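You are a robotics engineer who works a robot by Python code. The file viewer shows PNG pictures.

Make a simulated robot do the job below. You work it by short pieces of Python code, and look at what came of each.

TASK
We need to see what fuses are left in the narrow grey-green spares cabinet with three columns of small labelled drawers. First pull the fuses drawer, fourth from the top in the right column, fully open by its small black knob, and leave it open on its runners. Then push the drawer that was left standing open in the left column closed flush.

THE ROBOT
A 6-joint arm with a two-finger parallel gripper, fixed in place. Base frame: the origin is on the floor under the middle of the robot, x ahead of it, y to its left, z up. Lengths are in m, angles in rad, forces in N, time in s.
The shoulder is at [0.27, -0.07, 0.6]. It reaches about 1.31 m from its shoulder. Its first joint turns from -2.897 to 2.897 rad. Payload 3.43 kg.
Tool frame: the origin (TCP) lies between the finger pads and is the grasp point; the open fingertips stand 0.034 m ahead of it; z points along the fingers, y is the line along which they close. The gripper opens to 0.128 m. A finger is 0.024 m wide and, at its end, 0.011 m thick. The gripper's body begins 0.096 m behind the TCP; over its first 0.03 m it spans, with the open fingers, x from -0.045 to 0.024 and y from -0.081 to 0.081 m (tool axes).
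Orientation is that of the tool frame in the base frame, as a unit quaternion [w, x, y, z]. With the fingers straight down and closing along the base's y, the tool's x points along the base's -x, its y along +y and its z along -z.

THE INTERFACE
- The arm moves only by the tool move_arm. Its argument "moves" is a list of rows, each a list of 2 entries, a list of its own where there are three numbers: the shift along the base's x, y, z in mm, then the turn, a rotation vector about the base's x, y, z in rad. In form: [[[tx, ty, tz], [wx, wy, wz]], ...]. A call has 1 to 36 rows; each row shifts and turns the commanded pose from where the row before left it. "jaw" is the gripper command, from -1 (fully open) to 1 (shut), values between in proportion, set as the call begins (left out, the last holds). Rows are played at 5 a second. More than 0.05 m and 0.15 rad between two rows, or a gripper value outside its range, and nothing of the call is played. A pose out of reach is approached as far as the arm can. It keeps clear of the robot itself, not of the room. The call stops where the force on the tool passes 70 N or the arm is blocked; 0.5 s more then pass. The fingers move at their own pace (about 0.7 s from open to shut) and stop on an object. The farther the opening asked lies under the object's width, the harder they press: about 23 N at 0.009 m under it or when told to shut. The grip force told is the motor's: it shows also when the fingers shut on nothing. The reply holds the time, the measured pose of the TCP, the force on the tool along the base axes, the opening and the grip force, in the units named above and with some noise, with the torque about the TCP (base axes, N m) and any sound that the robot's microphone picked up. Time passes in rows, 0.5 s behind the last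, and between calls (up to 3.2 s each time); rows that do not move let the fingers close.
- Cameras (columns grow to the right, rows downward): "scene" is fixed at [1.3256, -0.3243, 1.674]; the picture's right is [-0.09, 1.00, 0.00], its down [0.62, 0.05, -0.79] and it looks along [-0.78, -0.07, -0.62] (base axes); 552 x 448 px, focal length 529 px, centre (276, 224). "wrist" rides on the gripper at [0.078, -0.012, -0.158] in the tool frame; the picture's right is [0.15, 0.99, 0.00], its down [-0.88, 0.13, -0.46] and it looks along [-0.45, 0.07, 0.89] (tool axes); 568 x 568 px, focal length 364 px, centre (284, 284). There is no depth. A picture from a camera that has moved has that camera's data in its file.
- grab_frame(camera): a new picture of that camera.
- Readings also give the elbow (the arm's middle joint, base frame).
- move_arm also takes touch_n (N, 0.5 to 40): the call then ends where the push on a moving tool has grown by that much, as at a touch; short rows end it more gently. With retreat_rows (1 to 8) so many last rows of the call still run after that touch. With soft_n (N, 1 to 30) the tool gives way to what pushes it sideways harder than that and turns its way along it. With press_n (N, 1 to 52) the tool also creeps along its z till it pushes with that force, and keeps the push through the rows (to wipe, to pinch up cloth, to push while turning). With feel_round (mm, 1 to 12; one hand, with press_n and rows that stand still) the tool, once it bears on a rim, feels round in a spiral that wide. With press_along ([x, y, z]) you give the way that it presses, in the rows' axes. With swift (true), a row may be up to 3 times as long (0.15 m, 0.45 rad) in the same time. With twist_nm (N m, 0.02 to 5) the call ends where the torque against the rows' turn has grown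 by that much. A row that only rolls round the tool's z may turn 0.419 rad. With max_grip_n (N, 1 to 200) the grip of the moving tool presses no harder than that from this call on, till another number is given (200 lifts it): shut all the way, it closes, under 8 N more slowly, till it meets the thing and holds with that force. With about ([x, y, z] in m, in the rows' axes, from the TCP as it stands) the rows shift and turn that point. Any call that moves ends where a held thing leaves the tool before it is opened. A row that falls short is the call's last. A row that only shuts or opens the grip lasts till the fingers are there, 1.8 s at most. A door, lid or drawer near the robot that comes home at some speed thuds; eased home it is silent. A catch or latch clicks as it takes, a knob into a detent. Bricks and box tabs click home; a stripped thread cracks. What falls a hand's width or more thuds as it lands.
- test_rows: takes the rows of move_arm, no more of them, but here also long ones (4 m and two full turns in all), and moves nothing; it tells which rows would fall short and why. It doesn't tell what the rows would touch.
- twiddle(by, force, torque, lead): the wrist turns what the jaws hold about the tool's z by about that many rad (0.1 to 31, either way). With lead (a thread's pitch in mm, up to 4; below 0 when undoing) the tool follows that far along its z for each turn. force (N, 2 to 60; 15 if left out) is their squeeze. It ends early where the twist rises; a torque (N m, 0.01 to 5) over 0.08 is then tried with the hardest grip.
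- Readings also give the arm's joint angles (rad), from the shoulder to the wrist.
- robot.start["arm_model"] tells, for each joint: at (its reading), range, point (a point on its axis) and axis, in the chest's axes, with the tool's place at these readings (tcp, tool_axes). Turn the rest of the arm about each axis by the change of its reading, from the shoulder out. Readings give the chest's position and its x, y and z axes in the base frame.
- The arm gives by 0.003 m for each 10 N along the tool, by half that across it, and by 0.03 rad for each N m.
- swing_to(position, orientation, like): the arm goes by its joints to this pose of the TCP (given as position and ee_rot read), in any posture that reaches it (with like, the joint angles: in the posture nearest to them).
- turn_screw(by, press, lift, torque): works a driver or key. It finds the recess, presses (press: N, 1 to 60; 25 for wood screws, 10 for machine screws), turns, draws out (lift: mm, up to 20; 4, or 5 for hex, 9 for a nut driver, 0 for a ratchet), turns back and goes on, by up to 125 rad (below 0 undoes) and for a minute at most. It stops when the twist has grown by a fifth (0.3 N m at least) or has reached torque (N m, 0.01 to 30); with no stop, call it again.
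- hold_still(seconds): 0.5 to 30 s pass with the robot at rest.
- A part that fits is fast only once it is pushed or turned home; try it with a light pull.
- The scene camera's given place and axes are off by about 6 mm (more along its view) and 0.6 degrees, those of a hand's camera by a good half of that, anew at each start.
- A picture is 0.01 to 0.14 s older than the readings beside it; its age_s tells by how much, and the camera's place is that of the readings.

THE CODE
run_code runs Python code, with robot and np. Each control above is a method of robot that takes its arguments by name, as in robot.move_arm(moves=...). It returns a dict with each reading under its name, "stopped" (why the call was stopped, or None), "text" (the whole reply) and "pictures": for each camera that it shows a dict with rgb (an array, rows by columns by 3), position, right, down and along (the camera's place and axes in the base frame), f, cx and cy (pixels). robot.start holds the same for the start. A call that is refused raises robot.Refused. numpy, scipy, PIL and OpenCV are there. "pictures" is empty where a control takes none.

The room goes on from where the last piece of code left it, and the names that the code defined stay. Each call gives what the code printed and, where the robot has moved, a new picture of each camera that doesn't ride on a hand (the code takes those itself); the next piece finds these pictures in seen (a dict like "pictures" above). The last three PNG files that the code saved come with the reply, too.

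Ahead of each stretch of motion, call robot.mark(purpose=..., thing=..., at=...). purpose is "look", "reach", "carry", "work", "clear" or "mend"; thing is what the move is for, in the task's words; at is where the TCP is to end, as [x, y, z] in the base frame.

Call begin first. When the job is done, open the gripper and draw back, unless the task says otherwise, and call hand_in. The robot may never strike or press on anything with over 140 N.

Request:
begin()

```text
The code runs in /workdir/runs/start0.
time_s: 0.0
position: [0.8204, -0.1236, 0.9258]
ee_rot: [0.0, 0.0, 1.0, -0.002]
wrist_force: [-1.0, -0.9, 0.3]
ft_torque: [-0.01, 0.03, 0.0]
width: 0.128
gripper_force: 0.1
joint angles: [0.096, 0.028, 0.0, 1.616, 0.0, 1.497, -0.096]
elbow: [0.3319, -0.0743, 1.17]
chest position: [0.27, -0.0006, 0.5978]
chest axes: [[1.0, 0.0, -0.0016], [0.0, 1.0, 0.0008], [0.0016, -0.0008, 1.0]]
at 0 s; pictures: scene
```

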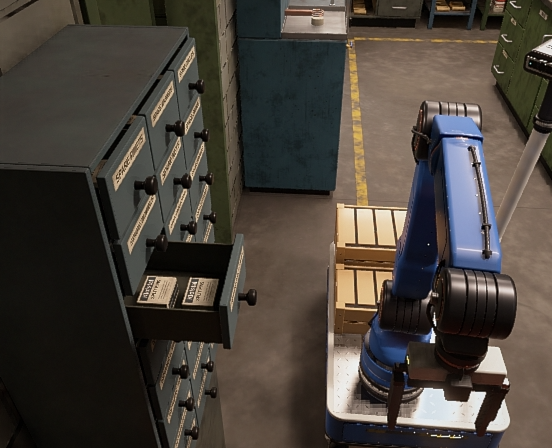

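```python
from PIL import Image
import json
print({k:v for k,v in robot.start.items() if k!='pictures'})
for k,p in robot.start['pictures'].items():
    print(k,{a:b for a,b in p.items() if a!='rgb'})
s=robot.grab_frame(camera='scene'); w=robot.grab_frame(camera='wrist')
print(s.keys())
S=s['pictures']['scene']; W=w['pictures']['wrist']
print({a:b for a,b in W.items() if a!='rgb'})
Image.fromarray(S['rgb']).resize((552*2,448*2),Image.LANCZOS).save('s.png')
Image.fromarray(W['rgb']).save('w.png')
Image.fromarray(S['rgb'][20:448,60:280]).resize((220*3,428*3),Image.LANCZOS).save('s2.png')
```

```text
{'stopped': None, 'text': 'time_s: 0.0\nposition: [0.8204, -0.1236, 0.9258]\nee_rot: [0.0, 0.0, 1.0, -0.002]\nwrist_force: [-1.0, -0.9, 0.3]\nft_torque: [-0.01, 0.03, 0.0]\nwidth: 0.128\ngripper_force: 0.1\njoint angles: [0.096, 0.028, 0.0, 1.616, 0.0, 1.497, -0.096]\nelbow: [0.3319, -0.0743, 1.17]\nchest position: [0.27, -0.0006, 0.5978]\nchest axes: [[1.0, 0.0, -0.0016], [0.0, 1.0, 0.0008], [0.0016, -0.0008, 1.0]]', 'time_s': 0.0, 'position': [0.8204, -0.1236, 0.9258], 'ee_rot': [0.0, 0.0, 1.0, -0.002], 'wrist_force': [-1.0, -0.9, 0.3], 'ft_torque': [-0.01, 0.03, 0.0], 'width': 0.128, 'gripper_force': 0.1, 'joint angles': [0.096, 0.028, 0.0, 1.616, 0.0, 1.497, -0.096], 'elbow': [0.3319, -0.0743, 1.17], 'chest position': [0.27, -0.0006, 0.5978], 'chest axes': [[1.0, 0.0, -0.0016], [0.0, 1.0, 0.0008], [0.0016, -0.0008, 1.0]], 'arm_model': {'at': [0.09564, 0.02862, 0.0, 1.61565, 0.0, 1.49679, -0.09564], 'range': [[-2.86234, 2.86234], [-1.46608, 2.05949], [0.0, 0.0], [0.03491, 2.56563], [-2.86234, 2.86234], [-2.00713, 2.00713], [-3.00197, 3.00197]], 'point': [[-0.0007, -0.0696, -0.1633], [-0.0009, -0.0695, 0.0017], [0.0037, -0.0698, 0.1733], [0.0591, -0.0749, 0.5727], [0.2172, -0.09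, 0.6063], [0.5464, -0.1216, 0.5825], [0.5466, -0.1217, 0.5125]], 'axis': [[0.0016, -0.0008, -1.0], [0.0955, 0.9954, -0.0007], [0.0, 0.0, 0.0], [0.0955, 0.9954, -0.0007], [0.9929, -0.0953, -0.0717], [0.0955, 0.9954, -0.0007], [0.0022, -0.0009, -1.0]], 'slides': [False, False, False, False, False, False, False], 'tcp': [0.547, -0.1218, 0.3315], 'tool_axes': [[-1.0, 0.0, -0.0022], [0.0, 1.0, -0.0009], [0.0022, -0.0009, -1.0]]}}
scene {'position': array([ 1.3256, -0.3243,  1.674 ]), 'right': array([-0.0856,  0.9963,  0.    ]), 'down': array([ 0.6154,  0.0529, -0.7864]), 'along': array([-0.7835, -0.0673, -0.6177]), 'f': 528.6, 'cx': 276.0, 'cy': 224.0, 'age_s': 0.112}
wrist {'position': array([ 0.7425, -0.1346,  1.0845]), 'right': array([-1.455e-01,  9.893e-01, -3.000e-04]), 'down': array([0.8813, 0.1298, 0.4543]), 'along': array([ 0.4495,  0.0659, -0.8908]), 'f': 364.4, 'cx': 284.0, 'cy': 284.0, 'age_s': 0.102}
dict_keys(['stopped', 'text', 'taken', 'pictures'])
{'position': array([ 0.7425, -0.1346,  1.0845]), 'right': array([-1.455e-01,  9.893e-01, -3.000e-04]), 'down': array([0.8813, 0.1298, 0.4543]), 'along': array([ 0.4495,  0.0659, -0.8908]), 'f': 364.4, 'cx': 284.0, 'cy': 284.0, 'age_s': 0.102}
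at 0 s; pictures: s.png, w.png, s2.png
```

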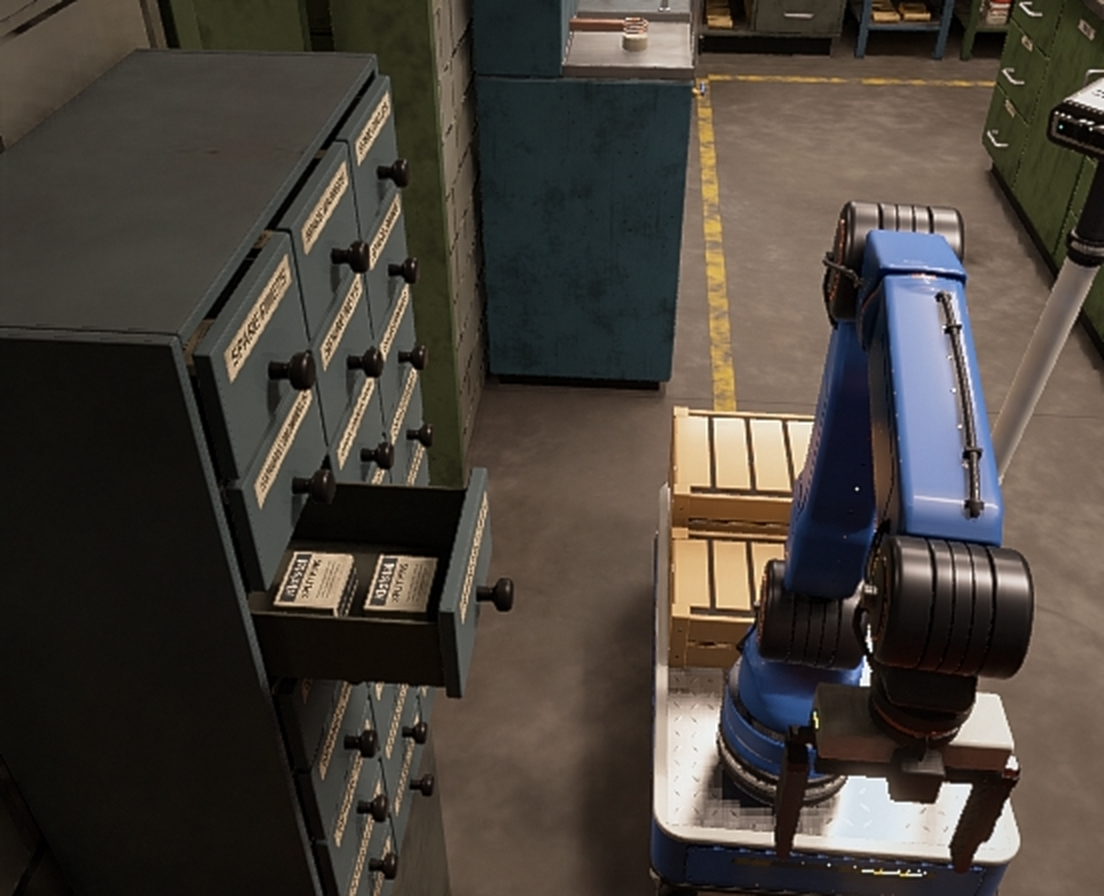

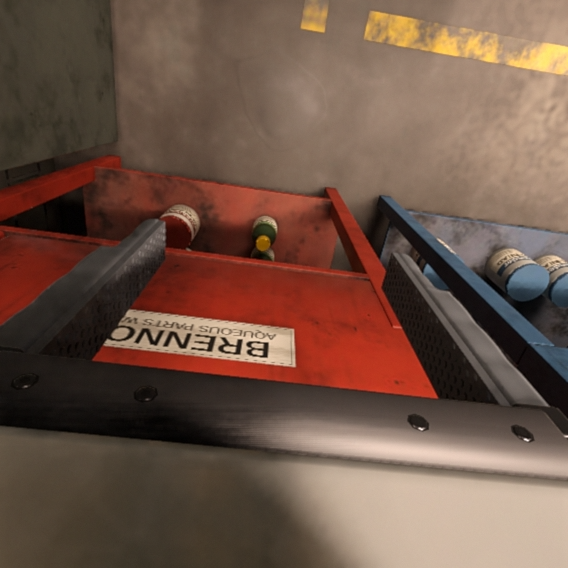

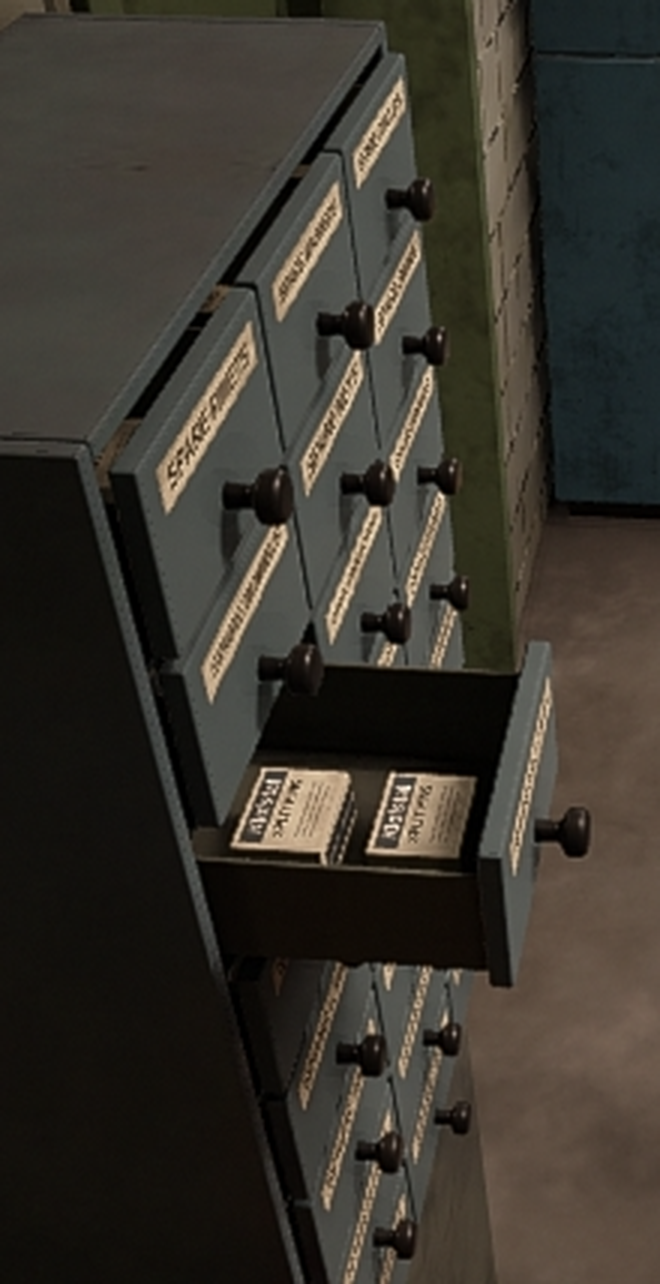

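```python
import cv2
def avg(cam,n=6):
    ps=[robot.grab_frame(camera=cam)['pictures'][cam] for _ in range(n)]
    P=dict(ps[-1]); P['rgb']=np.mean([p['rgb'] for p in ps],0).astype(np.uint8); return P
S=avg('scene'); W0=avg('wrist')
def crop(P,x0,y0,x1,y1,k,name,g=1.0,step=10):
    im=(255*(P['rgb'][y0:y1,x0:x1]/255.)**g).astype(np.uint8)
    im=cv2.resize(im,None,fx=k,fy=k,interpolation=cv2.INTER_CUBIC)
    for x in range((x0//step+1)*step,x1,step):
        X=int((x-x0+.5)*k); cv2.line(im,(X,0),(X,6),(255,255,0),1); cv2.putText(im,str(x),(X-10,17),0,.35,(255,255,0),1)
    for y in range((y0//step+1)*step,y1,step):
        Y=int((y-y0+.5)*k); cv2.line(im,(0,Y),(6,Y),(255,255,0),1); cv2.putText(im,str(y),(8,Y+4),0,.35,(255,255,0),1)
    Image.fromarray(im).save(name)
crop(S,80,20,270,250,5,'a.png',.65)
crop(S,100,225,280,448,5,'b.png',.65)
crop(W0,0,0,284,284,3,'c.png',.7,20)
```

```text
at 0 s; pictures: a.png, b.png, c.png
```

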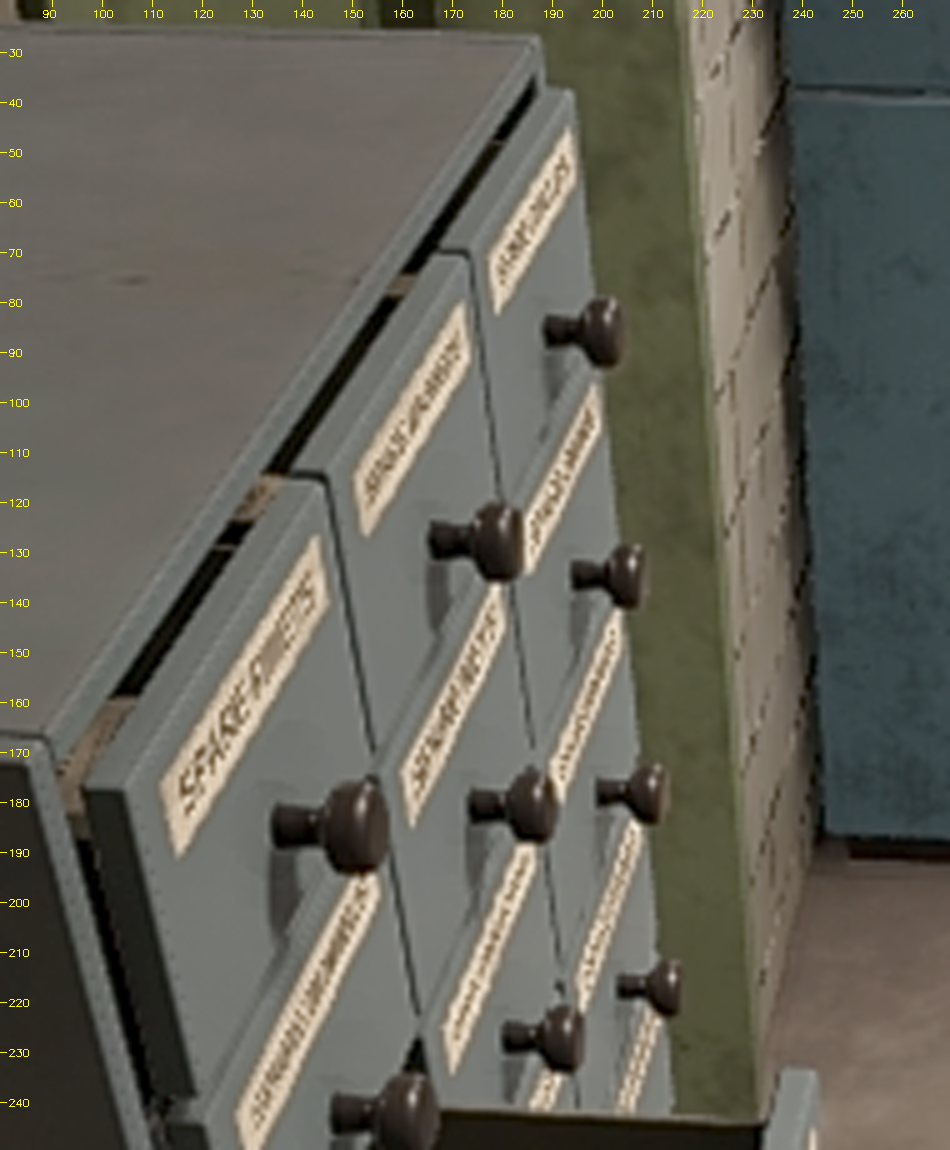

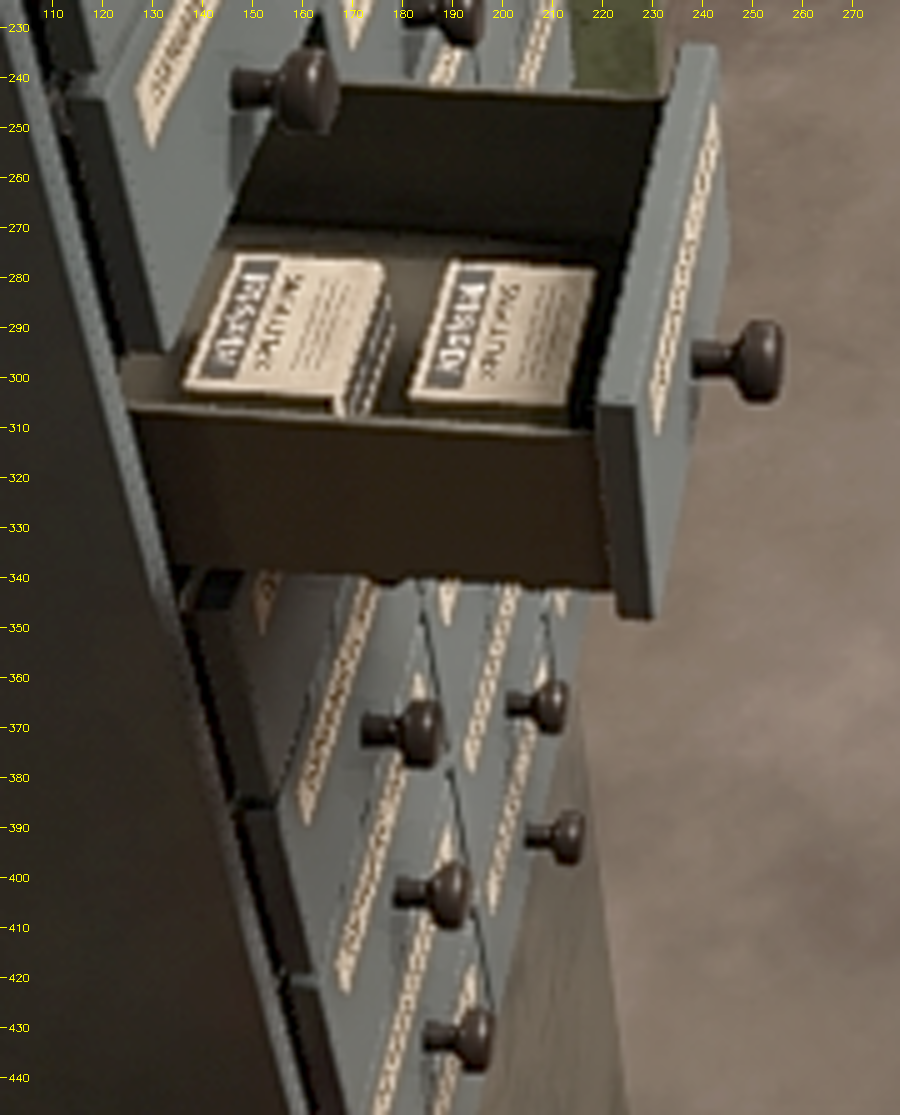

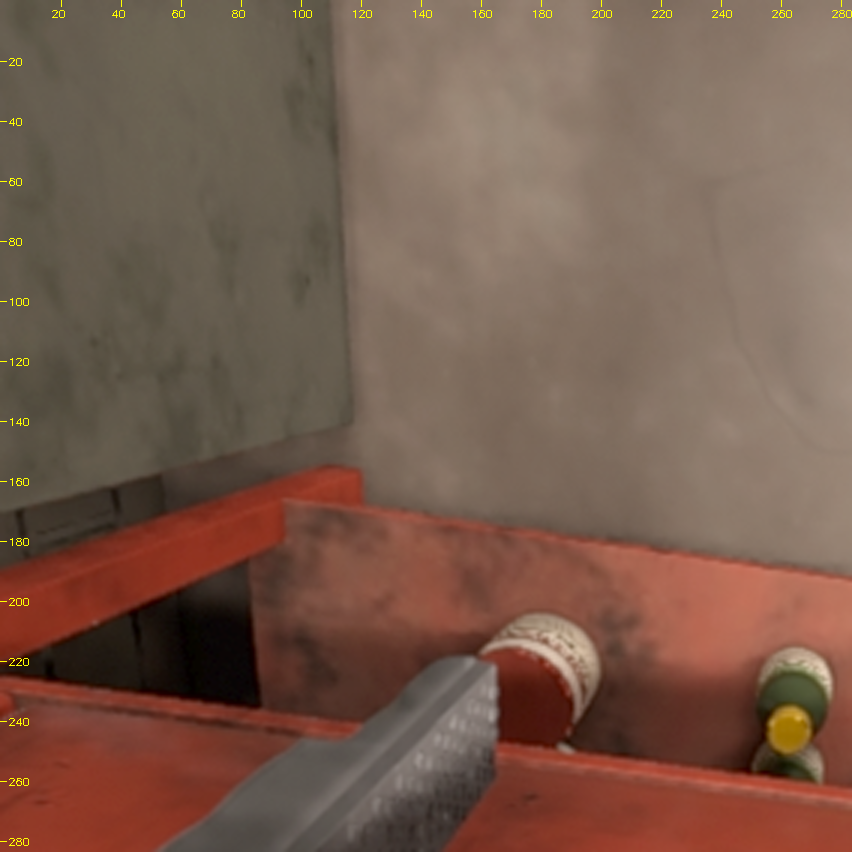

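```python
def ray(P,u,v):
    d=P['along']+P['right']*(u-P['cx'])/P['f']+P['down']*(v-P['cy'])/P['f']; return d/np.linalg.norm(d)
def proj(P,X):
    d=np.asarray(X)-P['position']; z=d@P['along']; return np.array([P['cx']+P['f']*(d@P['right'])/z,P['cy']+P['f']*(d@P['down'])/z])
def hit(P,u,v,ax,val):
    d=ray(P,u,v); return P['position']+d*(val-P['position'][ax])/d[ax]
print('base corner',hit(W0,117,141,2,0),hit(W0,110,5,2,0), 'red leg',hit(W0,120,157,2,0))
print('scene base edge',hit(S,216,370,2,0),hit(S,225,445,2,0))
from scipy.optimize import least_squares
kn={(0,0):(150.8,185),(1,0):(179,127.8),(2,0):(200.3,86),(0,1):(161,242.5),(1,1):(186,180.5),(2,1):(204.8,134.8),(1,2):(192,227.2),(2,2):(209,178.3),(2,3):(212.5,217),(0,4):(184,371),(0,5):(189.5,403.5),(0,6):(194.5,432.5),(1,5):(209.6,365.7),(1,6):(213.2,392)}
for y0 in [-0.5,-0.55,-0.6]:
    def f(p):
        r=[]
        for (c,rw),uv in kn.items():
            X=np.array([p[0]-c*p[2]*np.cos(p[4]),y0-c*p[2]*np.sin(p[4]),p[1]-rw*p[3]]); r+=list(proj(S,X)-uv)
        return r
    o=least_squares(f,[.8,1.3,.15,.1,0]); print(y0,o.x.round(4),np.round(o.fun,1))
```

```text
base corner [ 0.91531513 -0.579402    0.        ] [ 0.60608497 -0.577571    0.        ] red leg [ 0.9573681  -0.57354673  0.        ]
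scene base edge [ 0.11495032 -0.65668478  0.        ] [ 0.4095232 -0.5742242  0.       ]
-0.5 [ 0.8619  1.3613  0.1242  0.0874 -0.0198] [ -0.7  -6.3  -0.1  -3.1  -0.   -1.6   0.   -1.5   0.1   2.1   0.5   3.3
   0.4   5.3   0.7   6.9   1.    9.7   0.7   5.4   1.1   6.4   1.3   6.9
  -2.7 -18.2  -2.5 -14.5]
-0.55 [ 0.73    1.2723  0.1595  0.1122 -0.0198] [ -0.7  -6.3  -0.1  -3.1  -0.   -1.6   0.   -1.5   0.1   2.1   0.5   3.3
   0.4   5.3   0.7   6.9   1.    9.7   0.7   5.4   1.1   6.4   1.3   6.9
  -2.7 -18.2  -2.5 -14.5]
-0.6 [ 0.598   1.1834  0.1949  0.1371 -0.0198] [ -0.7  -6.3  -0.1  -3.1  -0.   -1.6   0.   -1.5   0.1   2.1   0.5   3.3
   0.4   5.3   0.7   6.9   1.    9.7   0.7   5.4   1.1   6.4   1.3   6.9
  -2.7 -18.2  -2.5 -14.5]
at 0 s; pictures: none, as the robot has not moved
```

```python
kn2={k:v for k,v in kn.items() if k not in[(1,5),(1,6)]}
for y0 in [-0.5,-0.53,-0.55,-0.57]:
    def KX(p,c,rw): return np.array([p[0]-c*p[2]*np.cos(p[4]),y0-c*p[2]*np.sin(p[4]),p[1]-rw*p[3]])
    def f(p):
        r=[]
        for (c,rw),uv in kn2.items(): r+=list(proj(S,KX(p,c,rw))-uv)
        return r
    o=least_squares(f,[.8,1.3,.15,.1,0]); print(y0,o.x.round(4),np.abs(o.fun).max())
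    print('  target',KX(o.x,2,3).round(3),' open knob',hit(S,251.5,296.5,2,KX(o.x,0,2)[2]).round(3), 'top corner', hit(S,90,167,1,y0-0.045).round(3))
print(np.round(o.fun,1))
for c in range(3): print([proj(S,KX(o.x,c,r)).round(0).tolist() for r in range(9)])
```

```text
-0.5 [ 0.8626  1.3534  0.1323  0.082  -0.0033] 0.9013372202932146
  target [ 0.598 -0.499  1.108]  open knob [ 0.861 -0.395  1.189] top corner [ 0.898 -0.545  1.396]
-0.53 [ 0.7835  1.2987  0.1549  0.096  -0.0033] 0.9013372211590251
  target [ 0.474 -0.529  1.011]  open knob [ 0.782 -0.407  1.107] top corner [ 0.84  -0.575  1.359]
-0.55 [ 0.7308  1.2622  0.17    0.1053 -0.0033] 0.9013372199864023
  target [ 0.391 -0.549  0.946]  open knob [ 0.729 -0.415  1.052] top corner [ 0.802 -0.595  1.333]
-0.57 [ 0.6781  1.2257  0.185   0.1146 -0.0033] 0.9013372212930051
  target [ 0.308 -0.569  0.882]  open knob [ 0.676 -0.423  0.996] top corner [ 0.763 -0.615  1.308]
[ 0.2  0.1  0.4 -0.4 -0.1 -0.9  0.2  0.4  0.1  0.5 -0.  -0.2 -0.1  0.5
 -0.1  0.1  0.   0.4 -0.3  0.1 -0.2 -0.2 -0.2 -0.7]
[[151.0, 185.0], [161.0, 243.0], [170.0, 292.0], [177.0, 334.0], [184.0, 371.0], [189.0, 403.0], [194.0, 432.0], [199.0, 457.0], [203.0, 480.0]]
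[[179.0, 127.0], [186.0, 181.0], [192.0, 228.0], [197.0, 269.0], [202.0, 305.0], [206.0, 337.0], [209.0, 366.0], [213.0, 392.0], [216.0, 416.0]]
[[200.0, 85.0], [205.0, 135.0], [209.0, 178.0], [213.0, 217.0], [216.0, 252.0], [219.0, 284.0], [221.0, 313.0], [224.0, 339.0], [226.0, 363.0]]
at 0 s; pictures: none, as the robot has not moved
```

```python
from scipy.spatial.transform import Rotation as Ro
def Rq(q): return Ro.from_quat([q[1],q[2],q[3],q[0]])
RA=Ro.from_matrix(np.array([[-1,0,0],[0,0,-1],[0,-1,0]]).T)
print(np.linalg.det(RA.as_matrix()), RA.as_matrix().round(2))
def ease(n,a=0.25):
    t=(np.arange(n)+.5)/n; v=np.minimum(1,np.minimum(t,1-t)/a); v=np.sin(v*np.pi/2); return v/v.sum()
def rows_to(p0,R0,p1,R1,vmax=0.04,wmax=0.13,nmin=3):
    d=np.array(p1)-np.array(p0); w=(R1*R0.inv()).as_rotvec(); n=nmin
    while True:
        e=ease(n)
        if e.max()*np.linalg.norm(d)<=vmax and e.max()*np.linalg.norm(w)<=wmax: break
        n+=1
    return [[(d*k*1000).tolist(),(w*k).tolist()] for k in e]
def jaw(w): return 1-2*w/0.128
p0=np.array(robot.start['position']); R0=Rq(robot.start['ee_rot'])
P1=np.array([0.507,-0.385,1.037])
r1=rows_to(p0,R0,P1,RA); print(len(r1))
print(robot.test_rows(moves=r1)['text'])
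ex=[[[0,-125,0],[0,0,0]],[[0,260,0],[0,0,0]],[[0,60,0],[0,0,0]],[[297,-100,92],[0,0,0]],[[0,-190,0],[0,0,0]]]
print(robot.test_rows(moves=r1+ex)['text'])
AM=robot.start['arm_model']; CP=np.array(robot.start['chest position']); CA=np.array(robot.start['chest axes']).T
def fk(q):
    T=np.eye(4); pts=[]
    for i in range(7):
        a=np.array(AM['axis'][i]); p=np.array(AM['point'][i]); pts.append(CP+CA@(T[:3,:3]@p+T[:3,3]))
        if np.linalg.norm(a)<.5: continue
        R=Ro.from_rotvec(a/np.linalg.norm(a)*(q[i]-AM['at'][i])).as_matrix(); M=np.eye(4); M[:3,:3]=R; M[:3,3]=p-R@p; T=T@M
    return CP+CA@(T[:3,:3]@np.array(AM['tcp'])+T[:3,3]), Ro.from_matrix(CA@T[:3,:3]@np.array(AM['tool_axes']).T), pts
def ik(p,R,q0):
    def f(q):
        a,b,_=fk(q); return np.r_[a-p,0.3*(b*R.inv()).as_rotvec(),q[2]]
    return least_squares(f,q0).x
q=np.array(AM['at']); p=p0.copy(); R=R0
for i,r in enumerate(r1+ex):
    p=p+np.array(r[0])/1000; R=Ro.from_rotvec(r[1])*R; q=ik(p,R,q); pts=fk(q)[2]
    if i%3==0 or i>=len(r1)-1: print(p.round(3),q.round(2),pts[3].round(2),pts[5].round(2))
```

```text
0.9999999999999993 [[-1.  0.  0.]
 [ 0.  0. -1.]
 [-0. -1.  0.]]
15
every row is in reach
would fall short: row 18 (row 18: joint 5 at its end (1 is at the shoulder); short by 0.016 m and 0.0 rad; another posture of the arm reaches the last pose)
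[ 0.815 -0.128  0.928] [ 0.09  0.02 -0.    1.62 -0.03  1.49 -0.09] [ 0.33 -0.08  1.17] [ 0.82 -0.12  1.18]
[ 0.753 -0.18   0.95 ] [ 0.05 -0.09 -0.    1.72 -0.34  1.49 -0.03] [ 0.26 -0.07  1.17] [ 0.75 -0.1   1.19]
[ 0.676 -0.244  0.977] [ 0.02 -0.22  0.    1.89 -0.73  1.49  0.05] [ 0.19 -0.07  1.17] [ 0.68 -0.08  1.16]
[ 0.6   -0.307  1.004] [ 0.04 -0.36 -0.    2.09 -1.12  1.46  0.13] [ 0.11 -0.06  1.15] [ 0.6  -0.08  1.12]
[ 0.527 -0.368  1.03 ] [ 0.18 -0.47  0.    2.29 -1.52  1.37  0.23] [ 0.05 -0.03  1.13] [ 0.53 -0.12  1.06]
[ 0.507 -0.385  1.037] [ 0.26 -0.5   0.    2.34 -1.64  1.32  0.28] [ 0.04 -0.01  1.12] [ 0.51 -0.13  1.04]
[ 0.507 -0.51   1.037] [ 0.67 -0.39 -0.    2.27 -1.81  0.94  0.4 ] [0.13 0.04 1.15] [ 0.51 -0.26  1.04]
[ 0.507 -0.25   1.037] [-0.29 -0.5   0.    2.34 -1.49  1.85  0.28] [ 0.05 -0.14  1.12] [0.51 0.   1.04]
[ 0.507 -0.19   1.037] [-0.5  -0.45  0.    2.31 -1.41  2.05  0.33] [ 0.09 -0.17  1.13] [0.51 0.06 1.04]
[ 0.804 -0.29   1.129] [-0.06  0.01  0.    1.74 -1.56  1.63  0.18] [ 0.32 -0.07  1.17] [ 0.8  -0.04  1.13]
[ 0.804 -0.48   1.129] [ 0.29  0.04 -0.    1.7  -1.62  1.29  0.18] [ 0.34 -0.09  1.17] [ 0.8  -0.23  1.13]
at 0 s; pictures: scene
```

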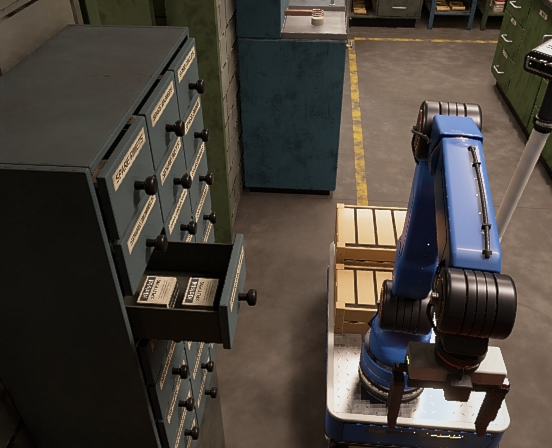

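```python
robot.mark(purpose='reach',thing='small black knob of the fuses drawer',at=P1.tolist())
r=robot.move_arm(moves=r1,jaw=jaw(0.05)); print(r['text'])
W1=avg('wrist',4); S1=avg('scene',4)
print({a:b for a,b in W1.items() if a!='rgb'})
Image.fromarray(np.rot90(W1['rgb'],1)).resize((1136,1136),Image.LANCZOS).save('w_rot.png')
crop(W1,0,0,568,568,2,'w.png',.8,40)
print(proj(W1,[0.507,-0.521,1.037]))
```

```text
time_s: 4.2
position: [0.5038, -0.3845, 1.0393]
ee_rot: [-0.001, -0.002, 0.708, -0.706]
wrist_force: [0.0, -0.1, -1.2]
ft_torque: [0.02, -0.01, 0.0]
width: 0.0497
gripper_force: 0.1
joint angles: [0.262, -0.513, 0.0, 2.339, -1.635, 1.314, 0.257]
elbow: [0.0343, -0.0055, 1.1225]
joints allow a turn about the tool's z of: [2.618, -3.142]
chest position: [0.2696, -0.0005, 0.5979]
chest axes: [[1.0, 0.0, -0.001], [0.0, 1.0, 0.0007], [0.001, -0.0007, 1.0]]
{'position': array([ 0.4269, -0.2268,  1.0519]), 'right': array([-0.1507,  0.0029, -0.9885]), 'down': array([ 0.8784,  0.4593, -0.1326]), 'along': array([ 0.4536, -0.8883, -0.0717]), 'f': 364.4, 'cx': 284.0, 'cy': 284.0, 'age_s': 0.119}
[286.200992   207.40869861]
at 4 s; pictures: scene, w_rot.png, w.png
```

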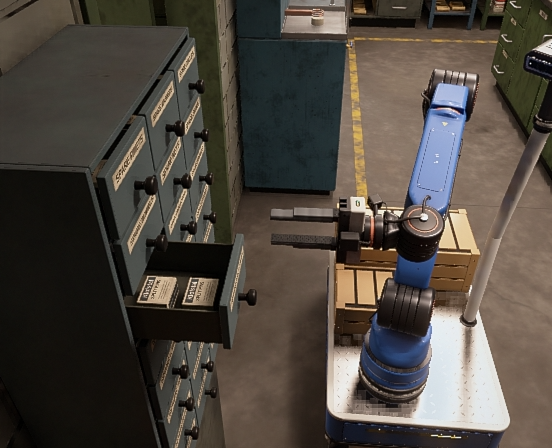

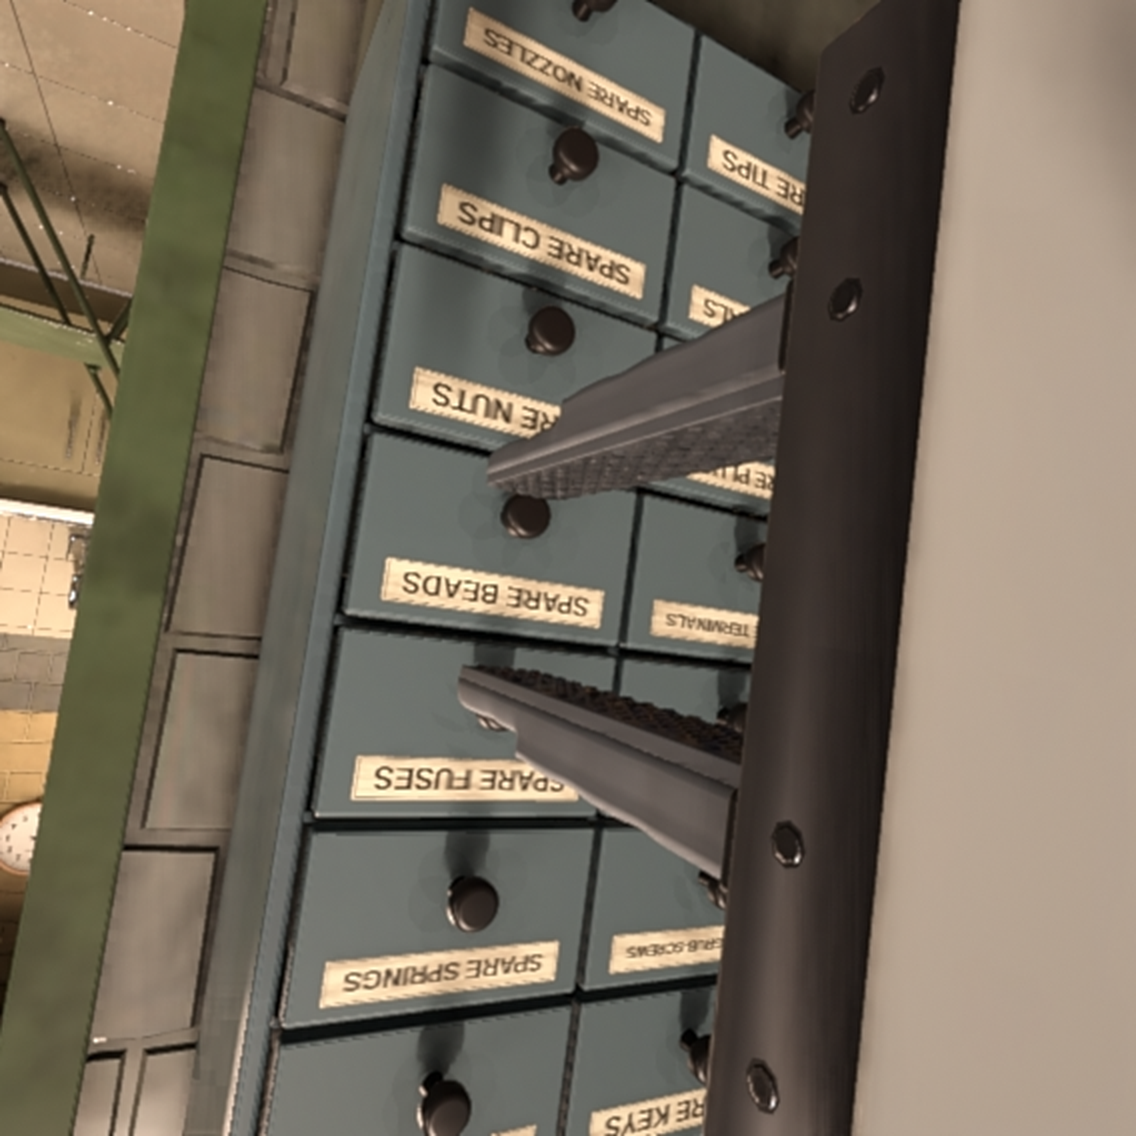

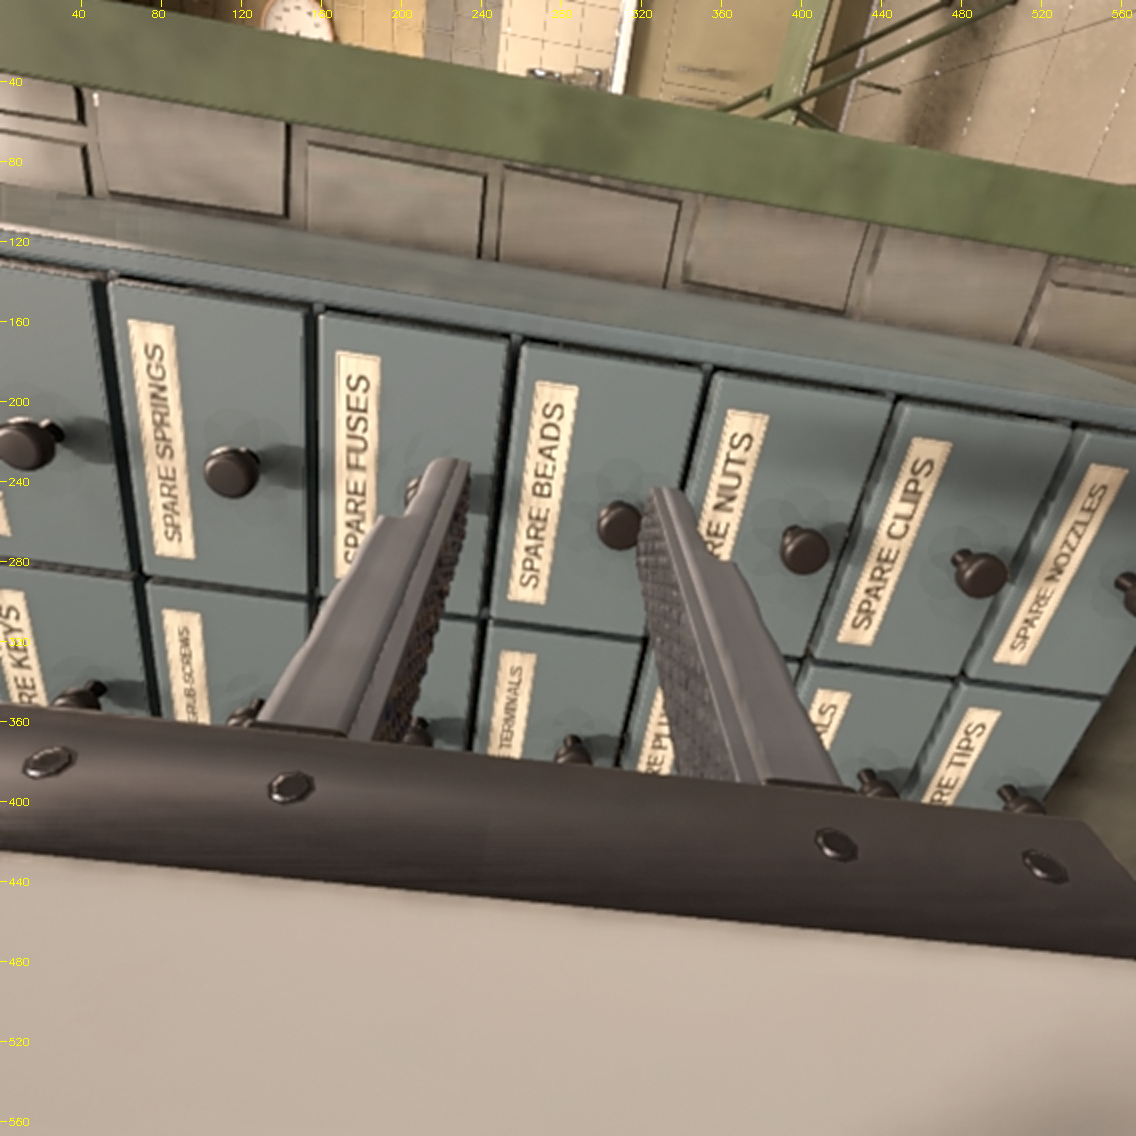

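```python
wk={(2,1):(12.5,222),(2,2):(115,235.5),(2,4):(309,261.5),(2,5):(402,274.5),(2,6):(490,286.5)}
kn3=dict(kn2); kn3[(1,6)]=(209.6,365.7); kn3[(1,7)]=(213.2,392)
def KX(p,c,rw): return np.array([p[0]-c*p[2]*np.cos(p[4]),p[5]-c*p[2]*np.sin(p[4]),p[1]-rw*p[3]])
def adj(P,e):
    Q=dict(P); R=Ro.from_rotvec(e[3:6]); Q['position']=P['position']+e[:3]
    for k in('right','down','along'): Q[k]=R.apply(P[k])
    return Q
def f(p):
    r=[]; Sa=adj(S,p[6:12]); Wa=adj(W1,p[12:18])
    for (c,rw),uv in kn3.items(): r+=list((proj(Sa,KX(p,c,rw))-uv)/0.5)
    for (c,rw),uv in wk.items(): r+=list((proj(Wa,KX(p,c,rw))-uv)/0.8)
    r+=list(p[6:9]/0.005)+list(p[9:12]/0.007)+list(p[12:15]/0.0025)+list(p[15:18]/0.004)
    return r
o=least_squares(f,np.r_[.8,1.3,.15,.1,0,-.52,np.zeros(12)]); print(o.x.round(4)); print(o.fun.round(1))
print('target',KX(o.x,2,3).round(4)); Sa=adj(S,o.x[6:12]); print('open knob',hit(Sa,251.5,296.5,2,KX(o.x,0,2)[2]).round(4), KX(o.x,0,2))
cov=np.linalg.inv(o.jac.T@o.jac); print(np.sqrt(np.diag(cov))[:6])
crop(S1,180,170,380,280,5,'a.png',.7)
crop(W1,80,190,340,300,4,'b.png',.7)
Rm=Rq(r['ee_rot']); pm=np.array(r['position'])
for sx in(-.012,.012):
  for sy in(-.025,.025):
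    X=pm+Rm.apply([sx,sy,.034]); print(sx,sy,proj(S1,X).round(1),proj(Sa,X).round(1),proj(W1,X).round(1))
```

```text
[ 8.351e-01  1.347e+00  1.403e-01  8.470e-02  7.500e-03 -5.202e-01
 -2.600e-03 -5.800e-03  2.700e-03 -5.400e-03  1.100e-02  7.700e-03
  6.000e-04  1.400e-03 -7.000e-04  6.000e-04 -3.200e-03  1.000e-03]
[-0.  -0.1  0.5 -0.1 -0.5  0.  -0.  -0.   0.1  0.6 -0.1 -0.  -0.  -0.1
 -0.2 -0.3  0.3 -0.2 -0.5  0.   0.   0.1  0.3 -0.2  0.2 -0.  -0.2 -0.
 -0.3 -0.5  0.2  0.1  0.7  0.6 -0.7 -0.   0.1  0.  -0.5 -1.2  0.5 -0.8
  1.6  1.1  0.3  0.6 -0.3  0.2 -0.8  0.2]
target [ 0.5545 -0.5223  1.093 ]
open knob [ 0.8345 -0.4104  1.1776] [ 0.83512982 -0.52016087  1.17762806]
[0.00274883 0.00263936 0.00093748 0.00053146 0.00544484 0.00293069]
-0.012 -0.025 [263.2 211.7] [270.8 219.8] [238.7 264.1]
-0.012 0.025 [263.7 231.8] [271.1 239.9] [323.9 275.5]
0.012 -0.025 [264.5 204.4] [272.  212.4] [242.7 224.3]
0.012 0.025 [264.9 224.3] [272.3 232.3] [332.4 237. ]
at 4 s; pictures: a.png, b.png
```

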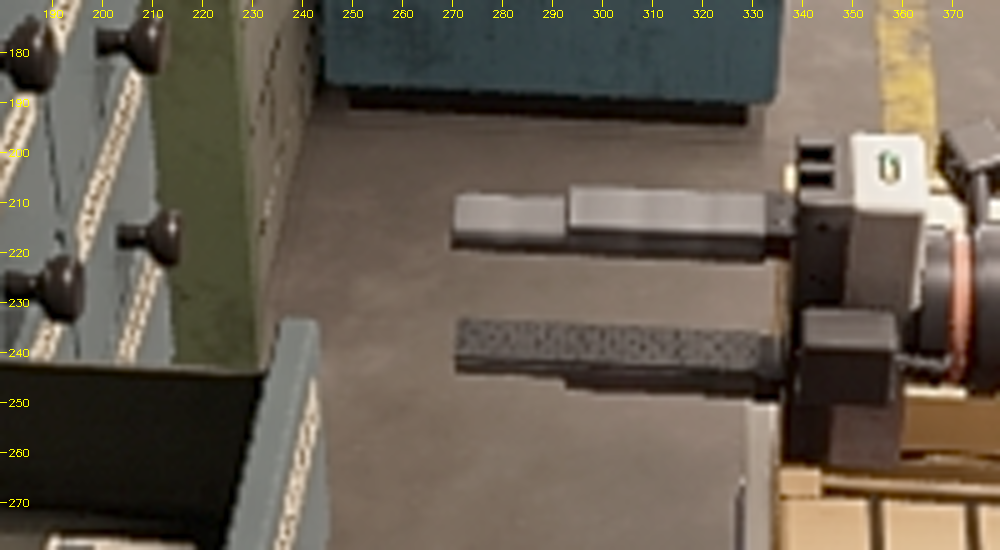

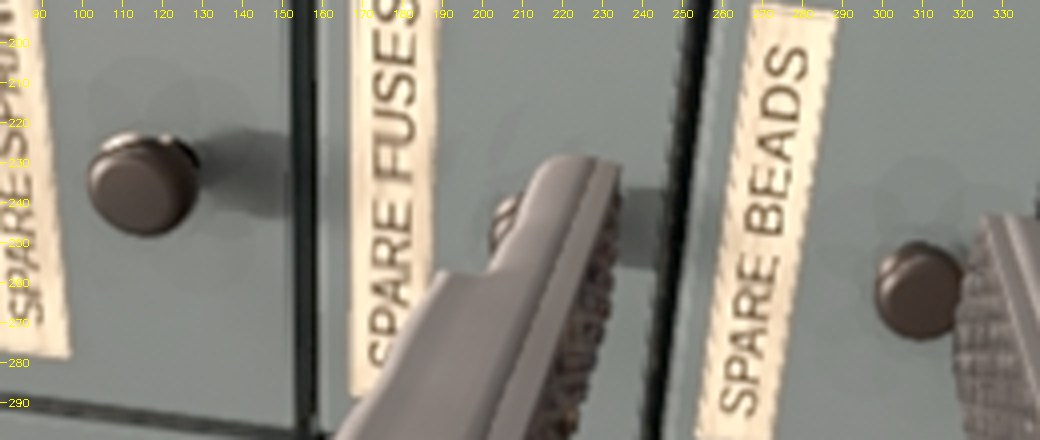

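```python
tipsW={(.012,-.025):(234,230),(.012,.025):(324.5,243)}
tipsS={(-.012,-.025):(270,219),(-.012,.025):(271,241),(.012,.025):(271,233.3)}
pm1,Rm1=pm.copy(),Rm
def f2(p):
    r=f(p); Sa=adj(S,p[6:12]); Wa=adj(W1,p[12:18])
    for (sx,sy),uv in tipsW.items(): r+=list((proj(Wa,pm1+Rm1.apply([sx,sy,.034]))-uv)/1.5)
    for (sx,sy),uv in tipsS.items(): r+=list((proj(Sa,pm1+Rm1.apply([sx,sy,.034]))-uv)/0.8)
    return r
o=least_squares(f2,o.x); print(o.x.round(4)); print(o.fun.round(1))
print('target',KX(o.x,2,3).round(4)); Sa=adj(S,o.x[6:12]); print('open knob',hit(Sa,251.5,296.5,2,KX(o.x,0,2)[2]).round(4), KX(o.x,0,2))
K=KX(o.x,2,3)
print('stem root',hit(Sa,203.5,216.5,2,K[2]).round(4),'front',hit(Sa,215.5,217.2,2,K[2]).round(4))
K0=KX(o.x,0,0); print('stem root',hit(Sa,135,184.5,2,K0[2]).round(4),'head back',hit(Sa,144,185,2,K0[2]).round(4),'front',hit(Sa,156,185.5,2,K0[2]).round(4),'dia',19/528.6*((K0-S['position'])@S['along']))
```

```text
[ 8.310e-01  1.344e+00  1.410e-01  8.470e-02  7.200e-03 -5.202e-01
 -4.500e-03 -5.700e-03 -1.000e-04 -5.800e-03  1.260e-02  6.600e-03
 -4.200e-03  1.800e-03 -3.700e-03  1.000e-03 -3.000e-03 -1.200e-03]
[ 0.1 -0.1  0.5  0.1 -0.6  0.4 -0.  -0.1  0.1  0.6 -0.2  0.1 -0.1 -0.2
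 -0.2 -0.4  0.2 -0.3 -0.5 -0.   0.   0.2  0.2 -0.   0.2 -0.1 -0.3 -0.1
 -0.6 -0.6  0.1  0.1  0.8  0.6 -0.6  0.   0.2  0.1 -0.9 -1.1 -0.  -0.8
  1.8  0.9 -1.7  0.7 -1.5  0.3 -0.8 -0.3  1.   0.  -0.3 -0.6  0.3  1.3
 -0.5 -1.   1.  -0.8]
target [ 0.5491 -0.5223  1.0898]
open knob [ 0.8306 -0.4102  1.1745] [ 0.83102319 -0.52022166  1.17451559]
stem root [ 0.5495 -0.5393  1.0898] front [ 0.5498 -0.5167  1.0898]
stem root [ 0.8317 -0.5385  1.344 ] head back [ 0.8318 -0.5279  1.344 ] front [ 0.8317 -0.514   1.344 ] dia 0.021729281252194237
at 4 s; pictures: none, as the robot has not moved
```

```python
def cur(r): return np.array(r['position']),Rq(r['ee_rot'])
P2=np.array([0.549,-0.457,1.090])
robot.mark(purpose='reach',thing='small black knob of the fuses drawer',at=P2.tolist())
r=robot.move_arm(moves=rows_to(*cur(r),P2,RA,vmax=0.025)); print(r['text'])
pm2,Rm2=cur(r)
W2=avg('wrist',4); S2=avg('scene',4)
crop(W2,0,0,568,568,2,'w.png',.8,40)
crop(W2,200,150,360,300,6,'b.png',.7)
crop(S2,180,170,340,270,6,'a.png',.7)
def wadj(Wn,e,Wref=W1):
    # carry the camera-frame correction over to a new view
    A=np.array([Wref[k] for k in('right','down','along')]).T; B=np.array([Wn[k] for k in('right','down','along')]).T
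    M=B@A.T; return adj(Wn,np.r_[M@e[:3],M@e[3:]])
print(proj(wadj(W2,o.x[12:18]),K))
```

```text
time_s: 5.7
position: [0.55, -0.4575, 1.0906]
ee_rot: [0.0, 0.002, 0.708, -0.706]
wrist_force: [-0.9, 0.1, 0.2]
ft_torque: [0.01, -0.01, 0.01]
width: 0.0497
gripper_force: 0.0
joint angles: [0.452, -0.391, 0.0, 2.164, -1.667, 1.129, 0.227]
elbow: [0.1133, 0.0095, 1.1443]
joints allow a turn about the tool's z of: [2.793, -3.142]
chest position: [0.2696, -0.0006, 0.5979]
chest axes: [[1.0, 0.0, -0.0011], [0.0, 1.0, 0.0008], [0.0011, -0.0008, 1.0]]
[278.96768135 238.3354278 ]
at 6 s; pictures: scene, w.png, b.png, a.png
```

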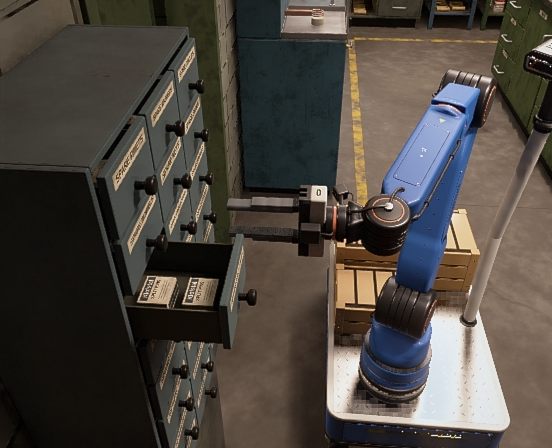

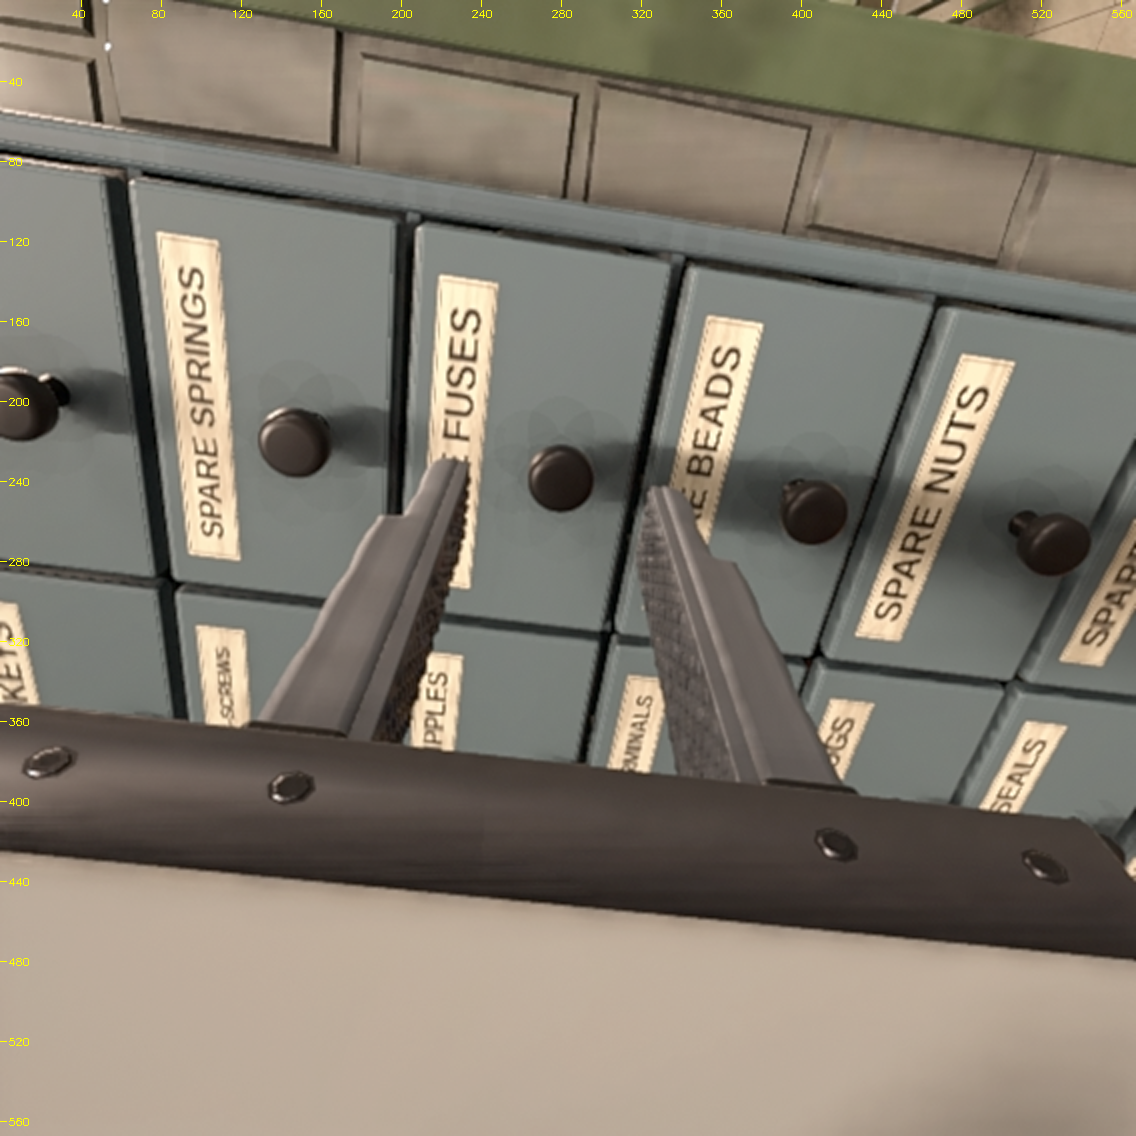

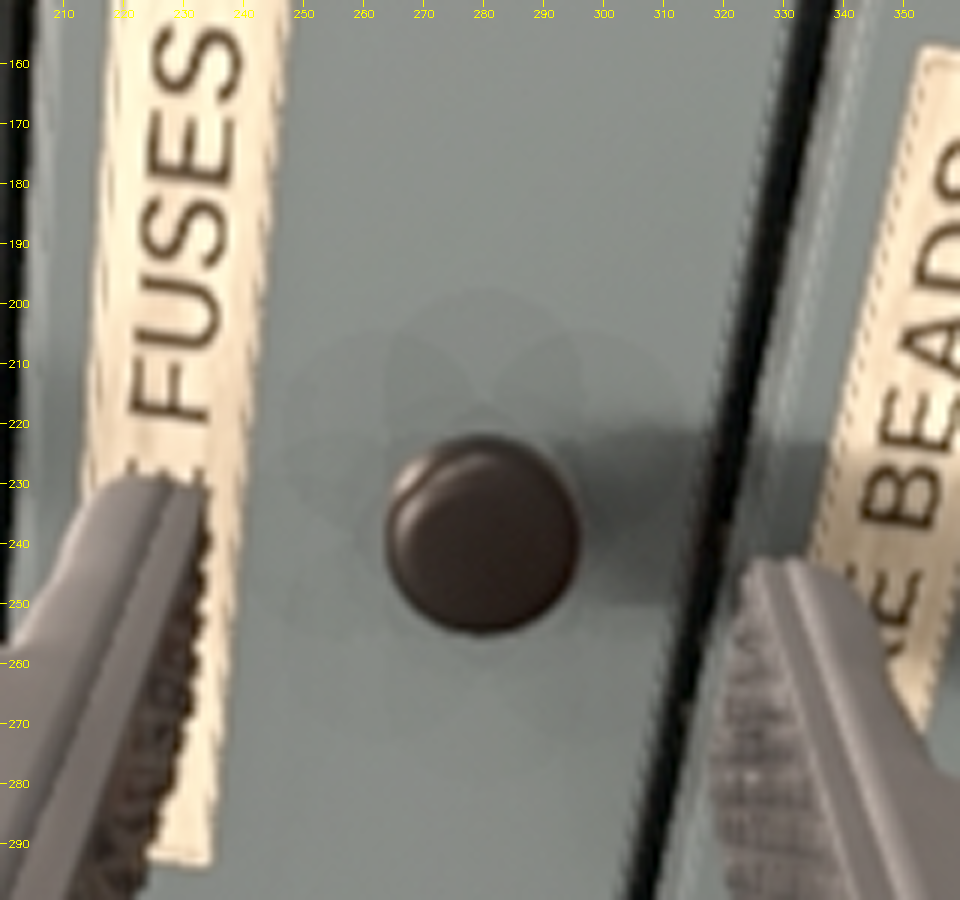

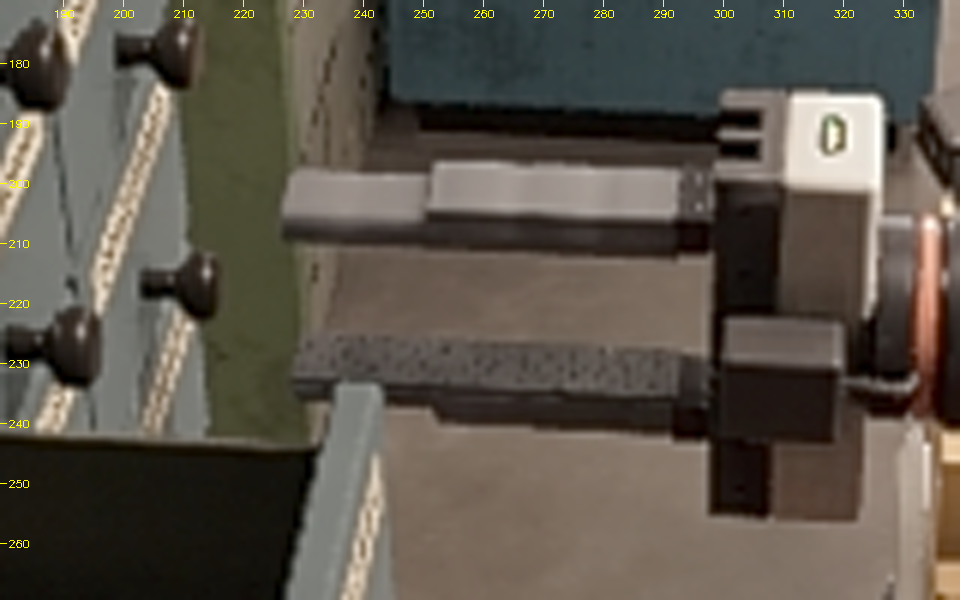

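```python
P3=np.array([0.5492,-0.4995,1.0897])
robot.mark(purpose='reach',thing='small black knob of the fuses drawer',at=P3.tolist())
r=robot.move_arm(moves=rows_to(*cur(r),P3,RA,vmax=0.012),jaw=jaw(0.038)); print(r['text'])
Z=[[0,0,0],[0,0,0]]
if r['stopped'] is None and abs(r['wrist_force'][1])<4:
    r=robot.move_arm(moves=[Z],jaw=1); print(r['text'])
W3=avg('wrist',3); S3=avg('scene',3)
crop(W3,180,150,380,340,5,'b.png',.7)
crop(S3,180,170,340,270,6,'a.png',.7)
```

```text
time_s: 7.1
position: [0.5505, -0.5004, 1.0889]
ee_rot: [0.0, 0.002, 0.708, -0.706]
wrist_force: [0.2, -0.7, 0.3]
ft_torque: [-0.01, -0.02, -0.02]
width: 0.0379
gripper_force: 0.1
joint angles: [0.564, -0.351, 0.0, 2.14, -1.703, 1.023, 0.257]
elbow: [0.1393, 0.0114, 1.151]
joints allow a turn about the tool's z of: [2.618, -3.142]
chest position: [0.2697, -0.0006, 0.5979]
chest axes: [[1.0, 0.0, -0.0011], [0.0, 1.0, 0.0008], [0.0011, -0.0008, 1.0]]
time_s: 7.8
position: [0.551, -0.4997, 1.0885]
ee_rot: [-0.001, 0.001, 0.708, -0.706]
wrist_force: [0.8, 0.1, -0.7]
mean force: [-0.36, 0.28, 0.01]
ft_torque: [0.11, 0.05, 0.0]
width: 0.0216
gripper_force: 23.1
joint angles: [0.564, -0.351, 0.0, 2.14, -1.702, 1.023, 0.253]
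elbow: [0.1393, 0.0114, 1.151]
joints allow a turn about the tool's z of: [2.618, -3.142]
chest position: [0.2697, -0.0007, 0.5979]
chest axes: [[1.0, 0.0, -0.0012], [0.0, 1.0, 0.0009], [0.0012, -0.0009, 1.0]]
at 8 s; pictures: scene, b.png, a.png
```

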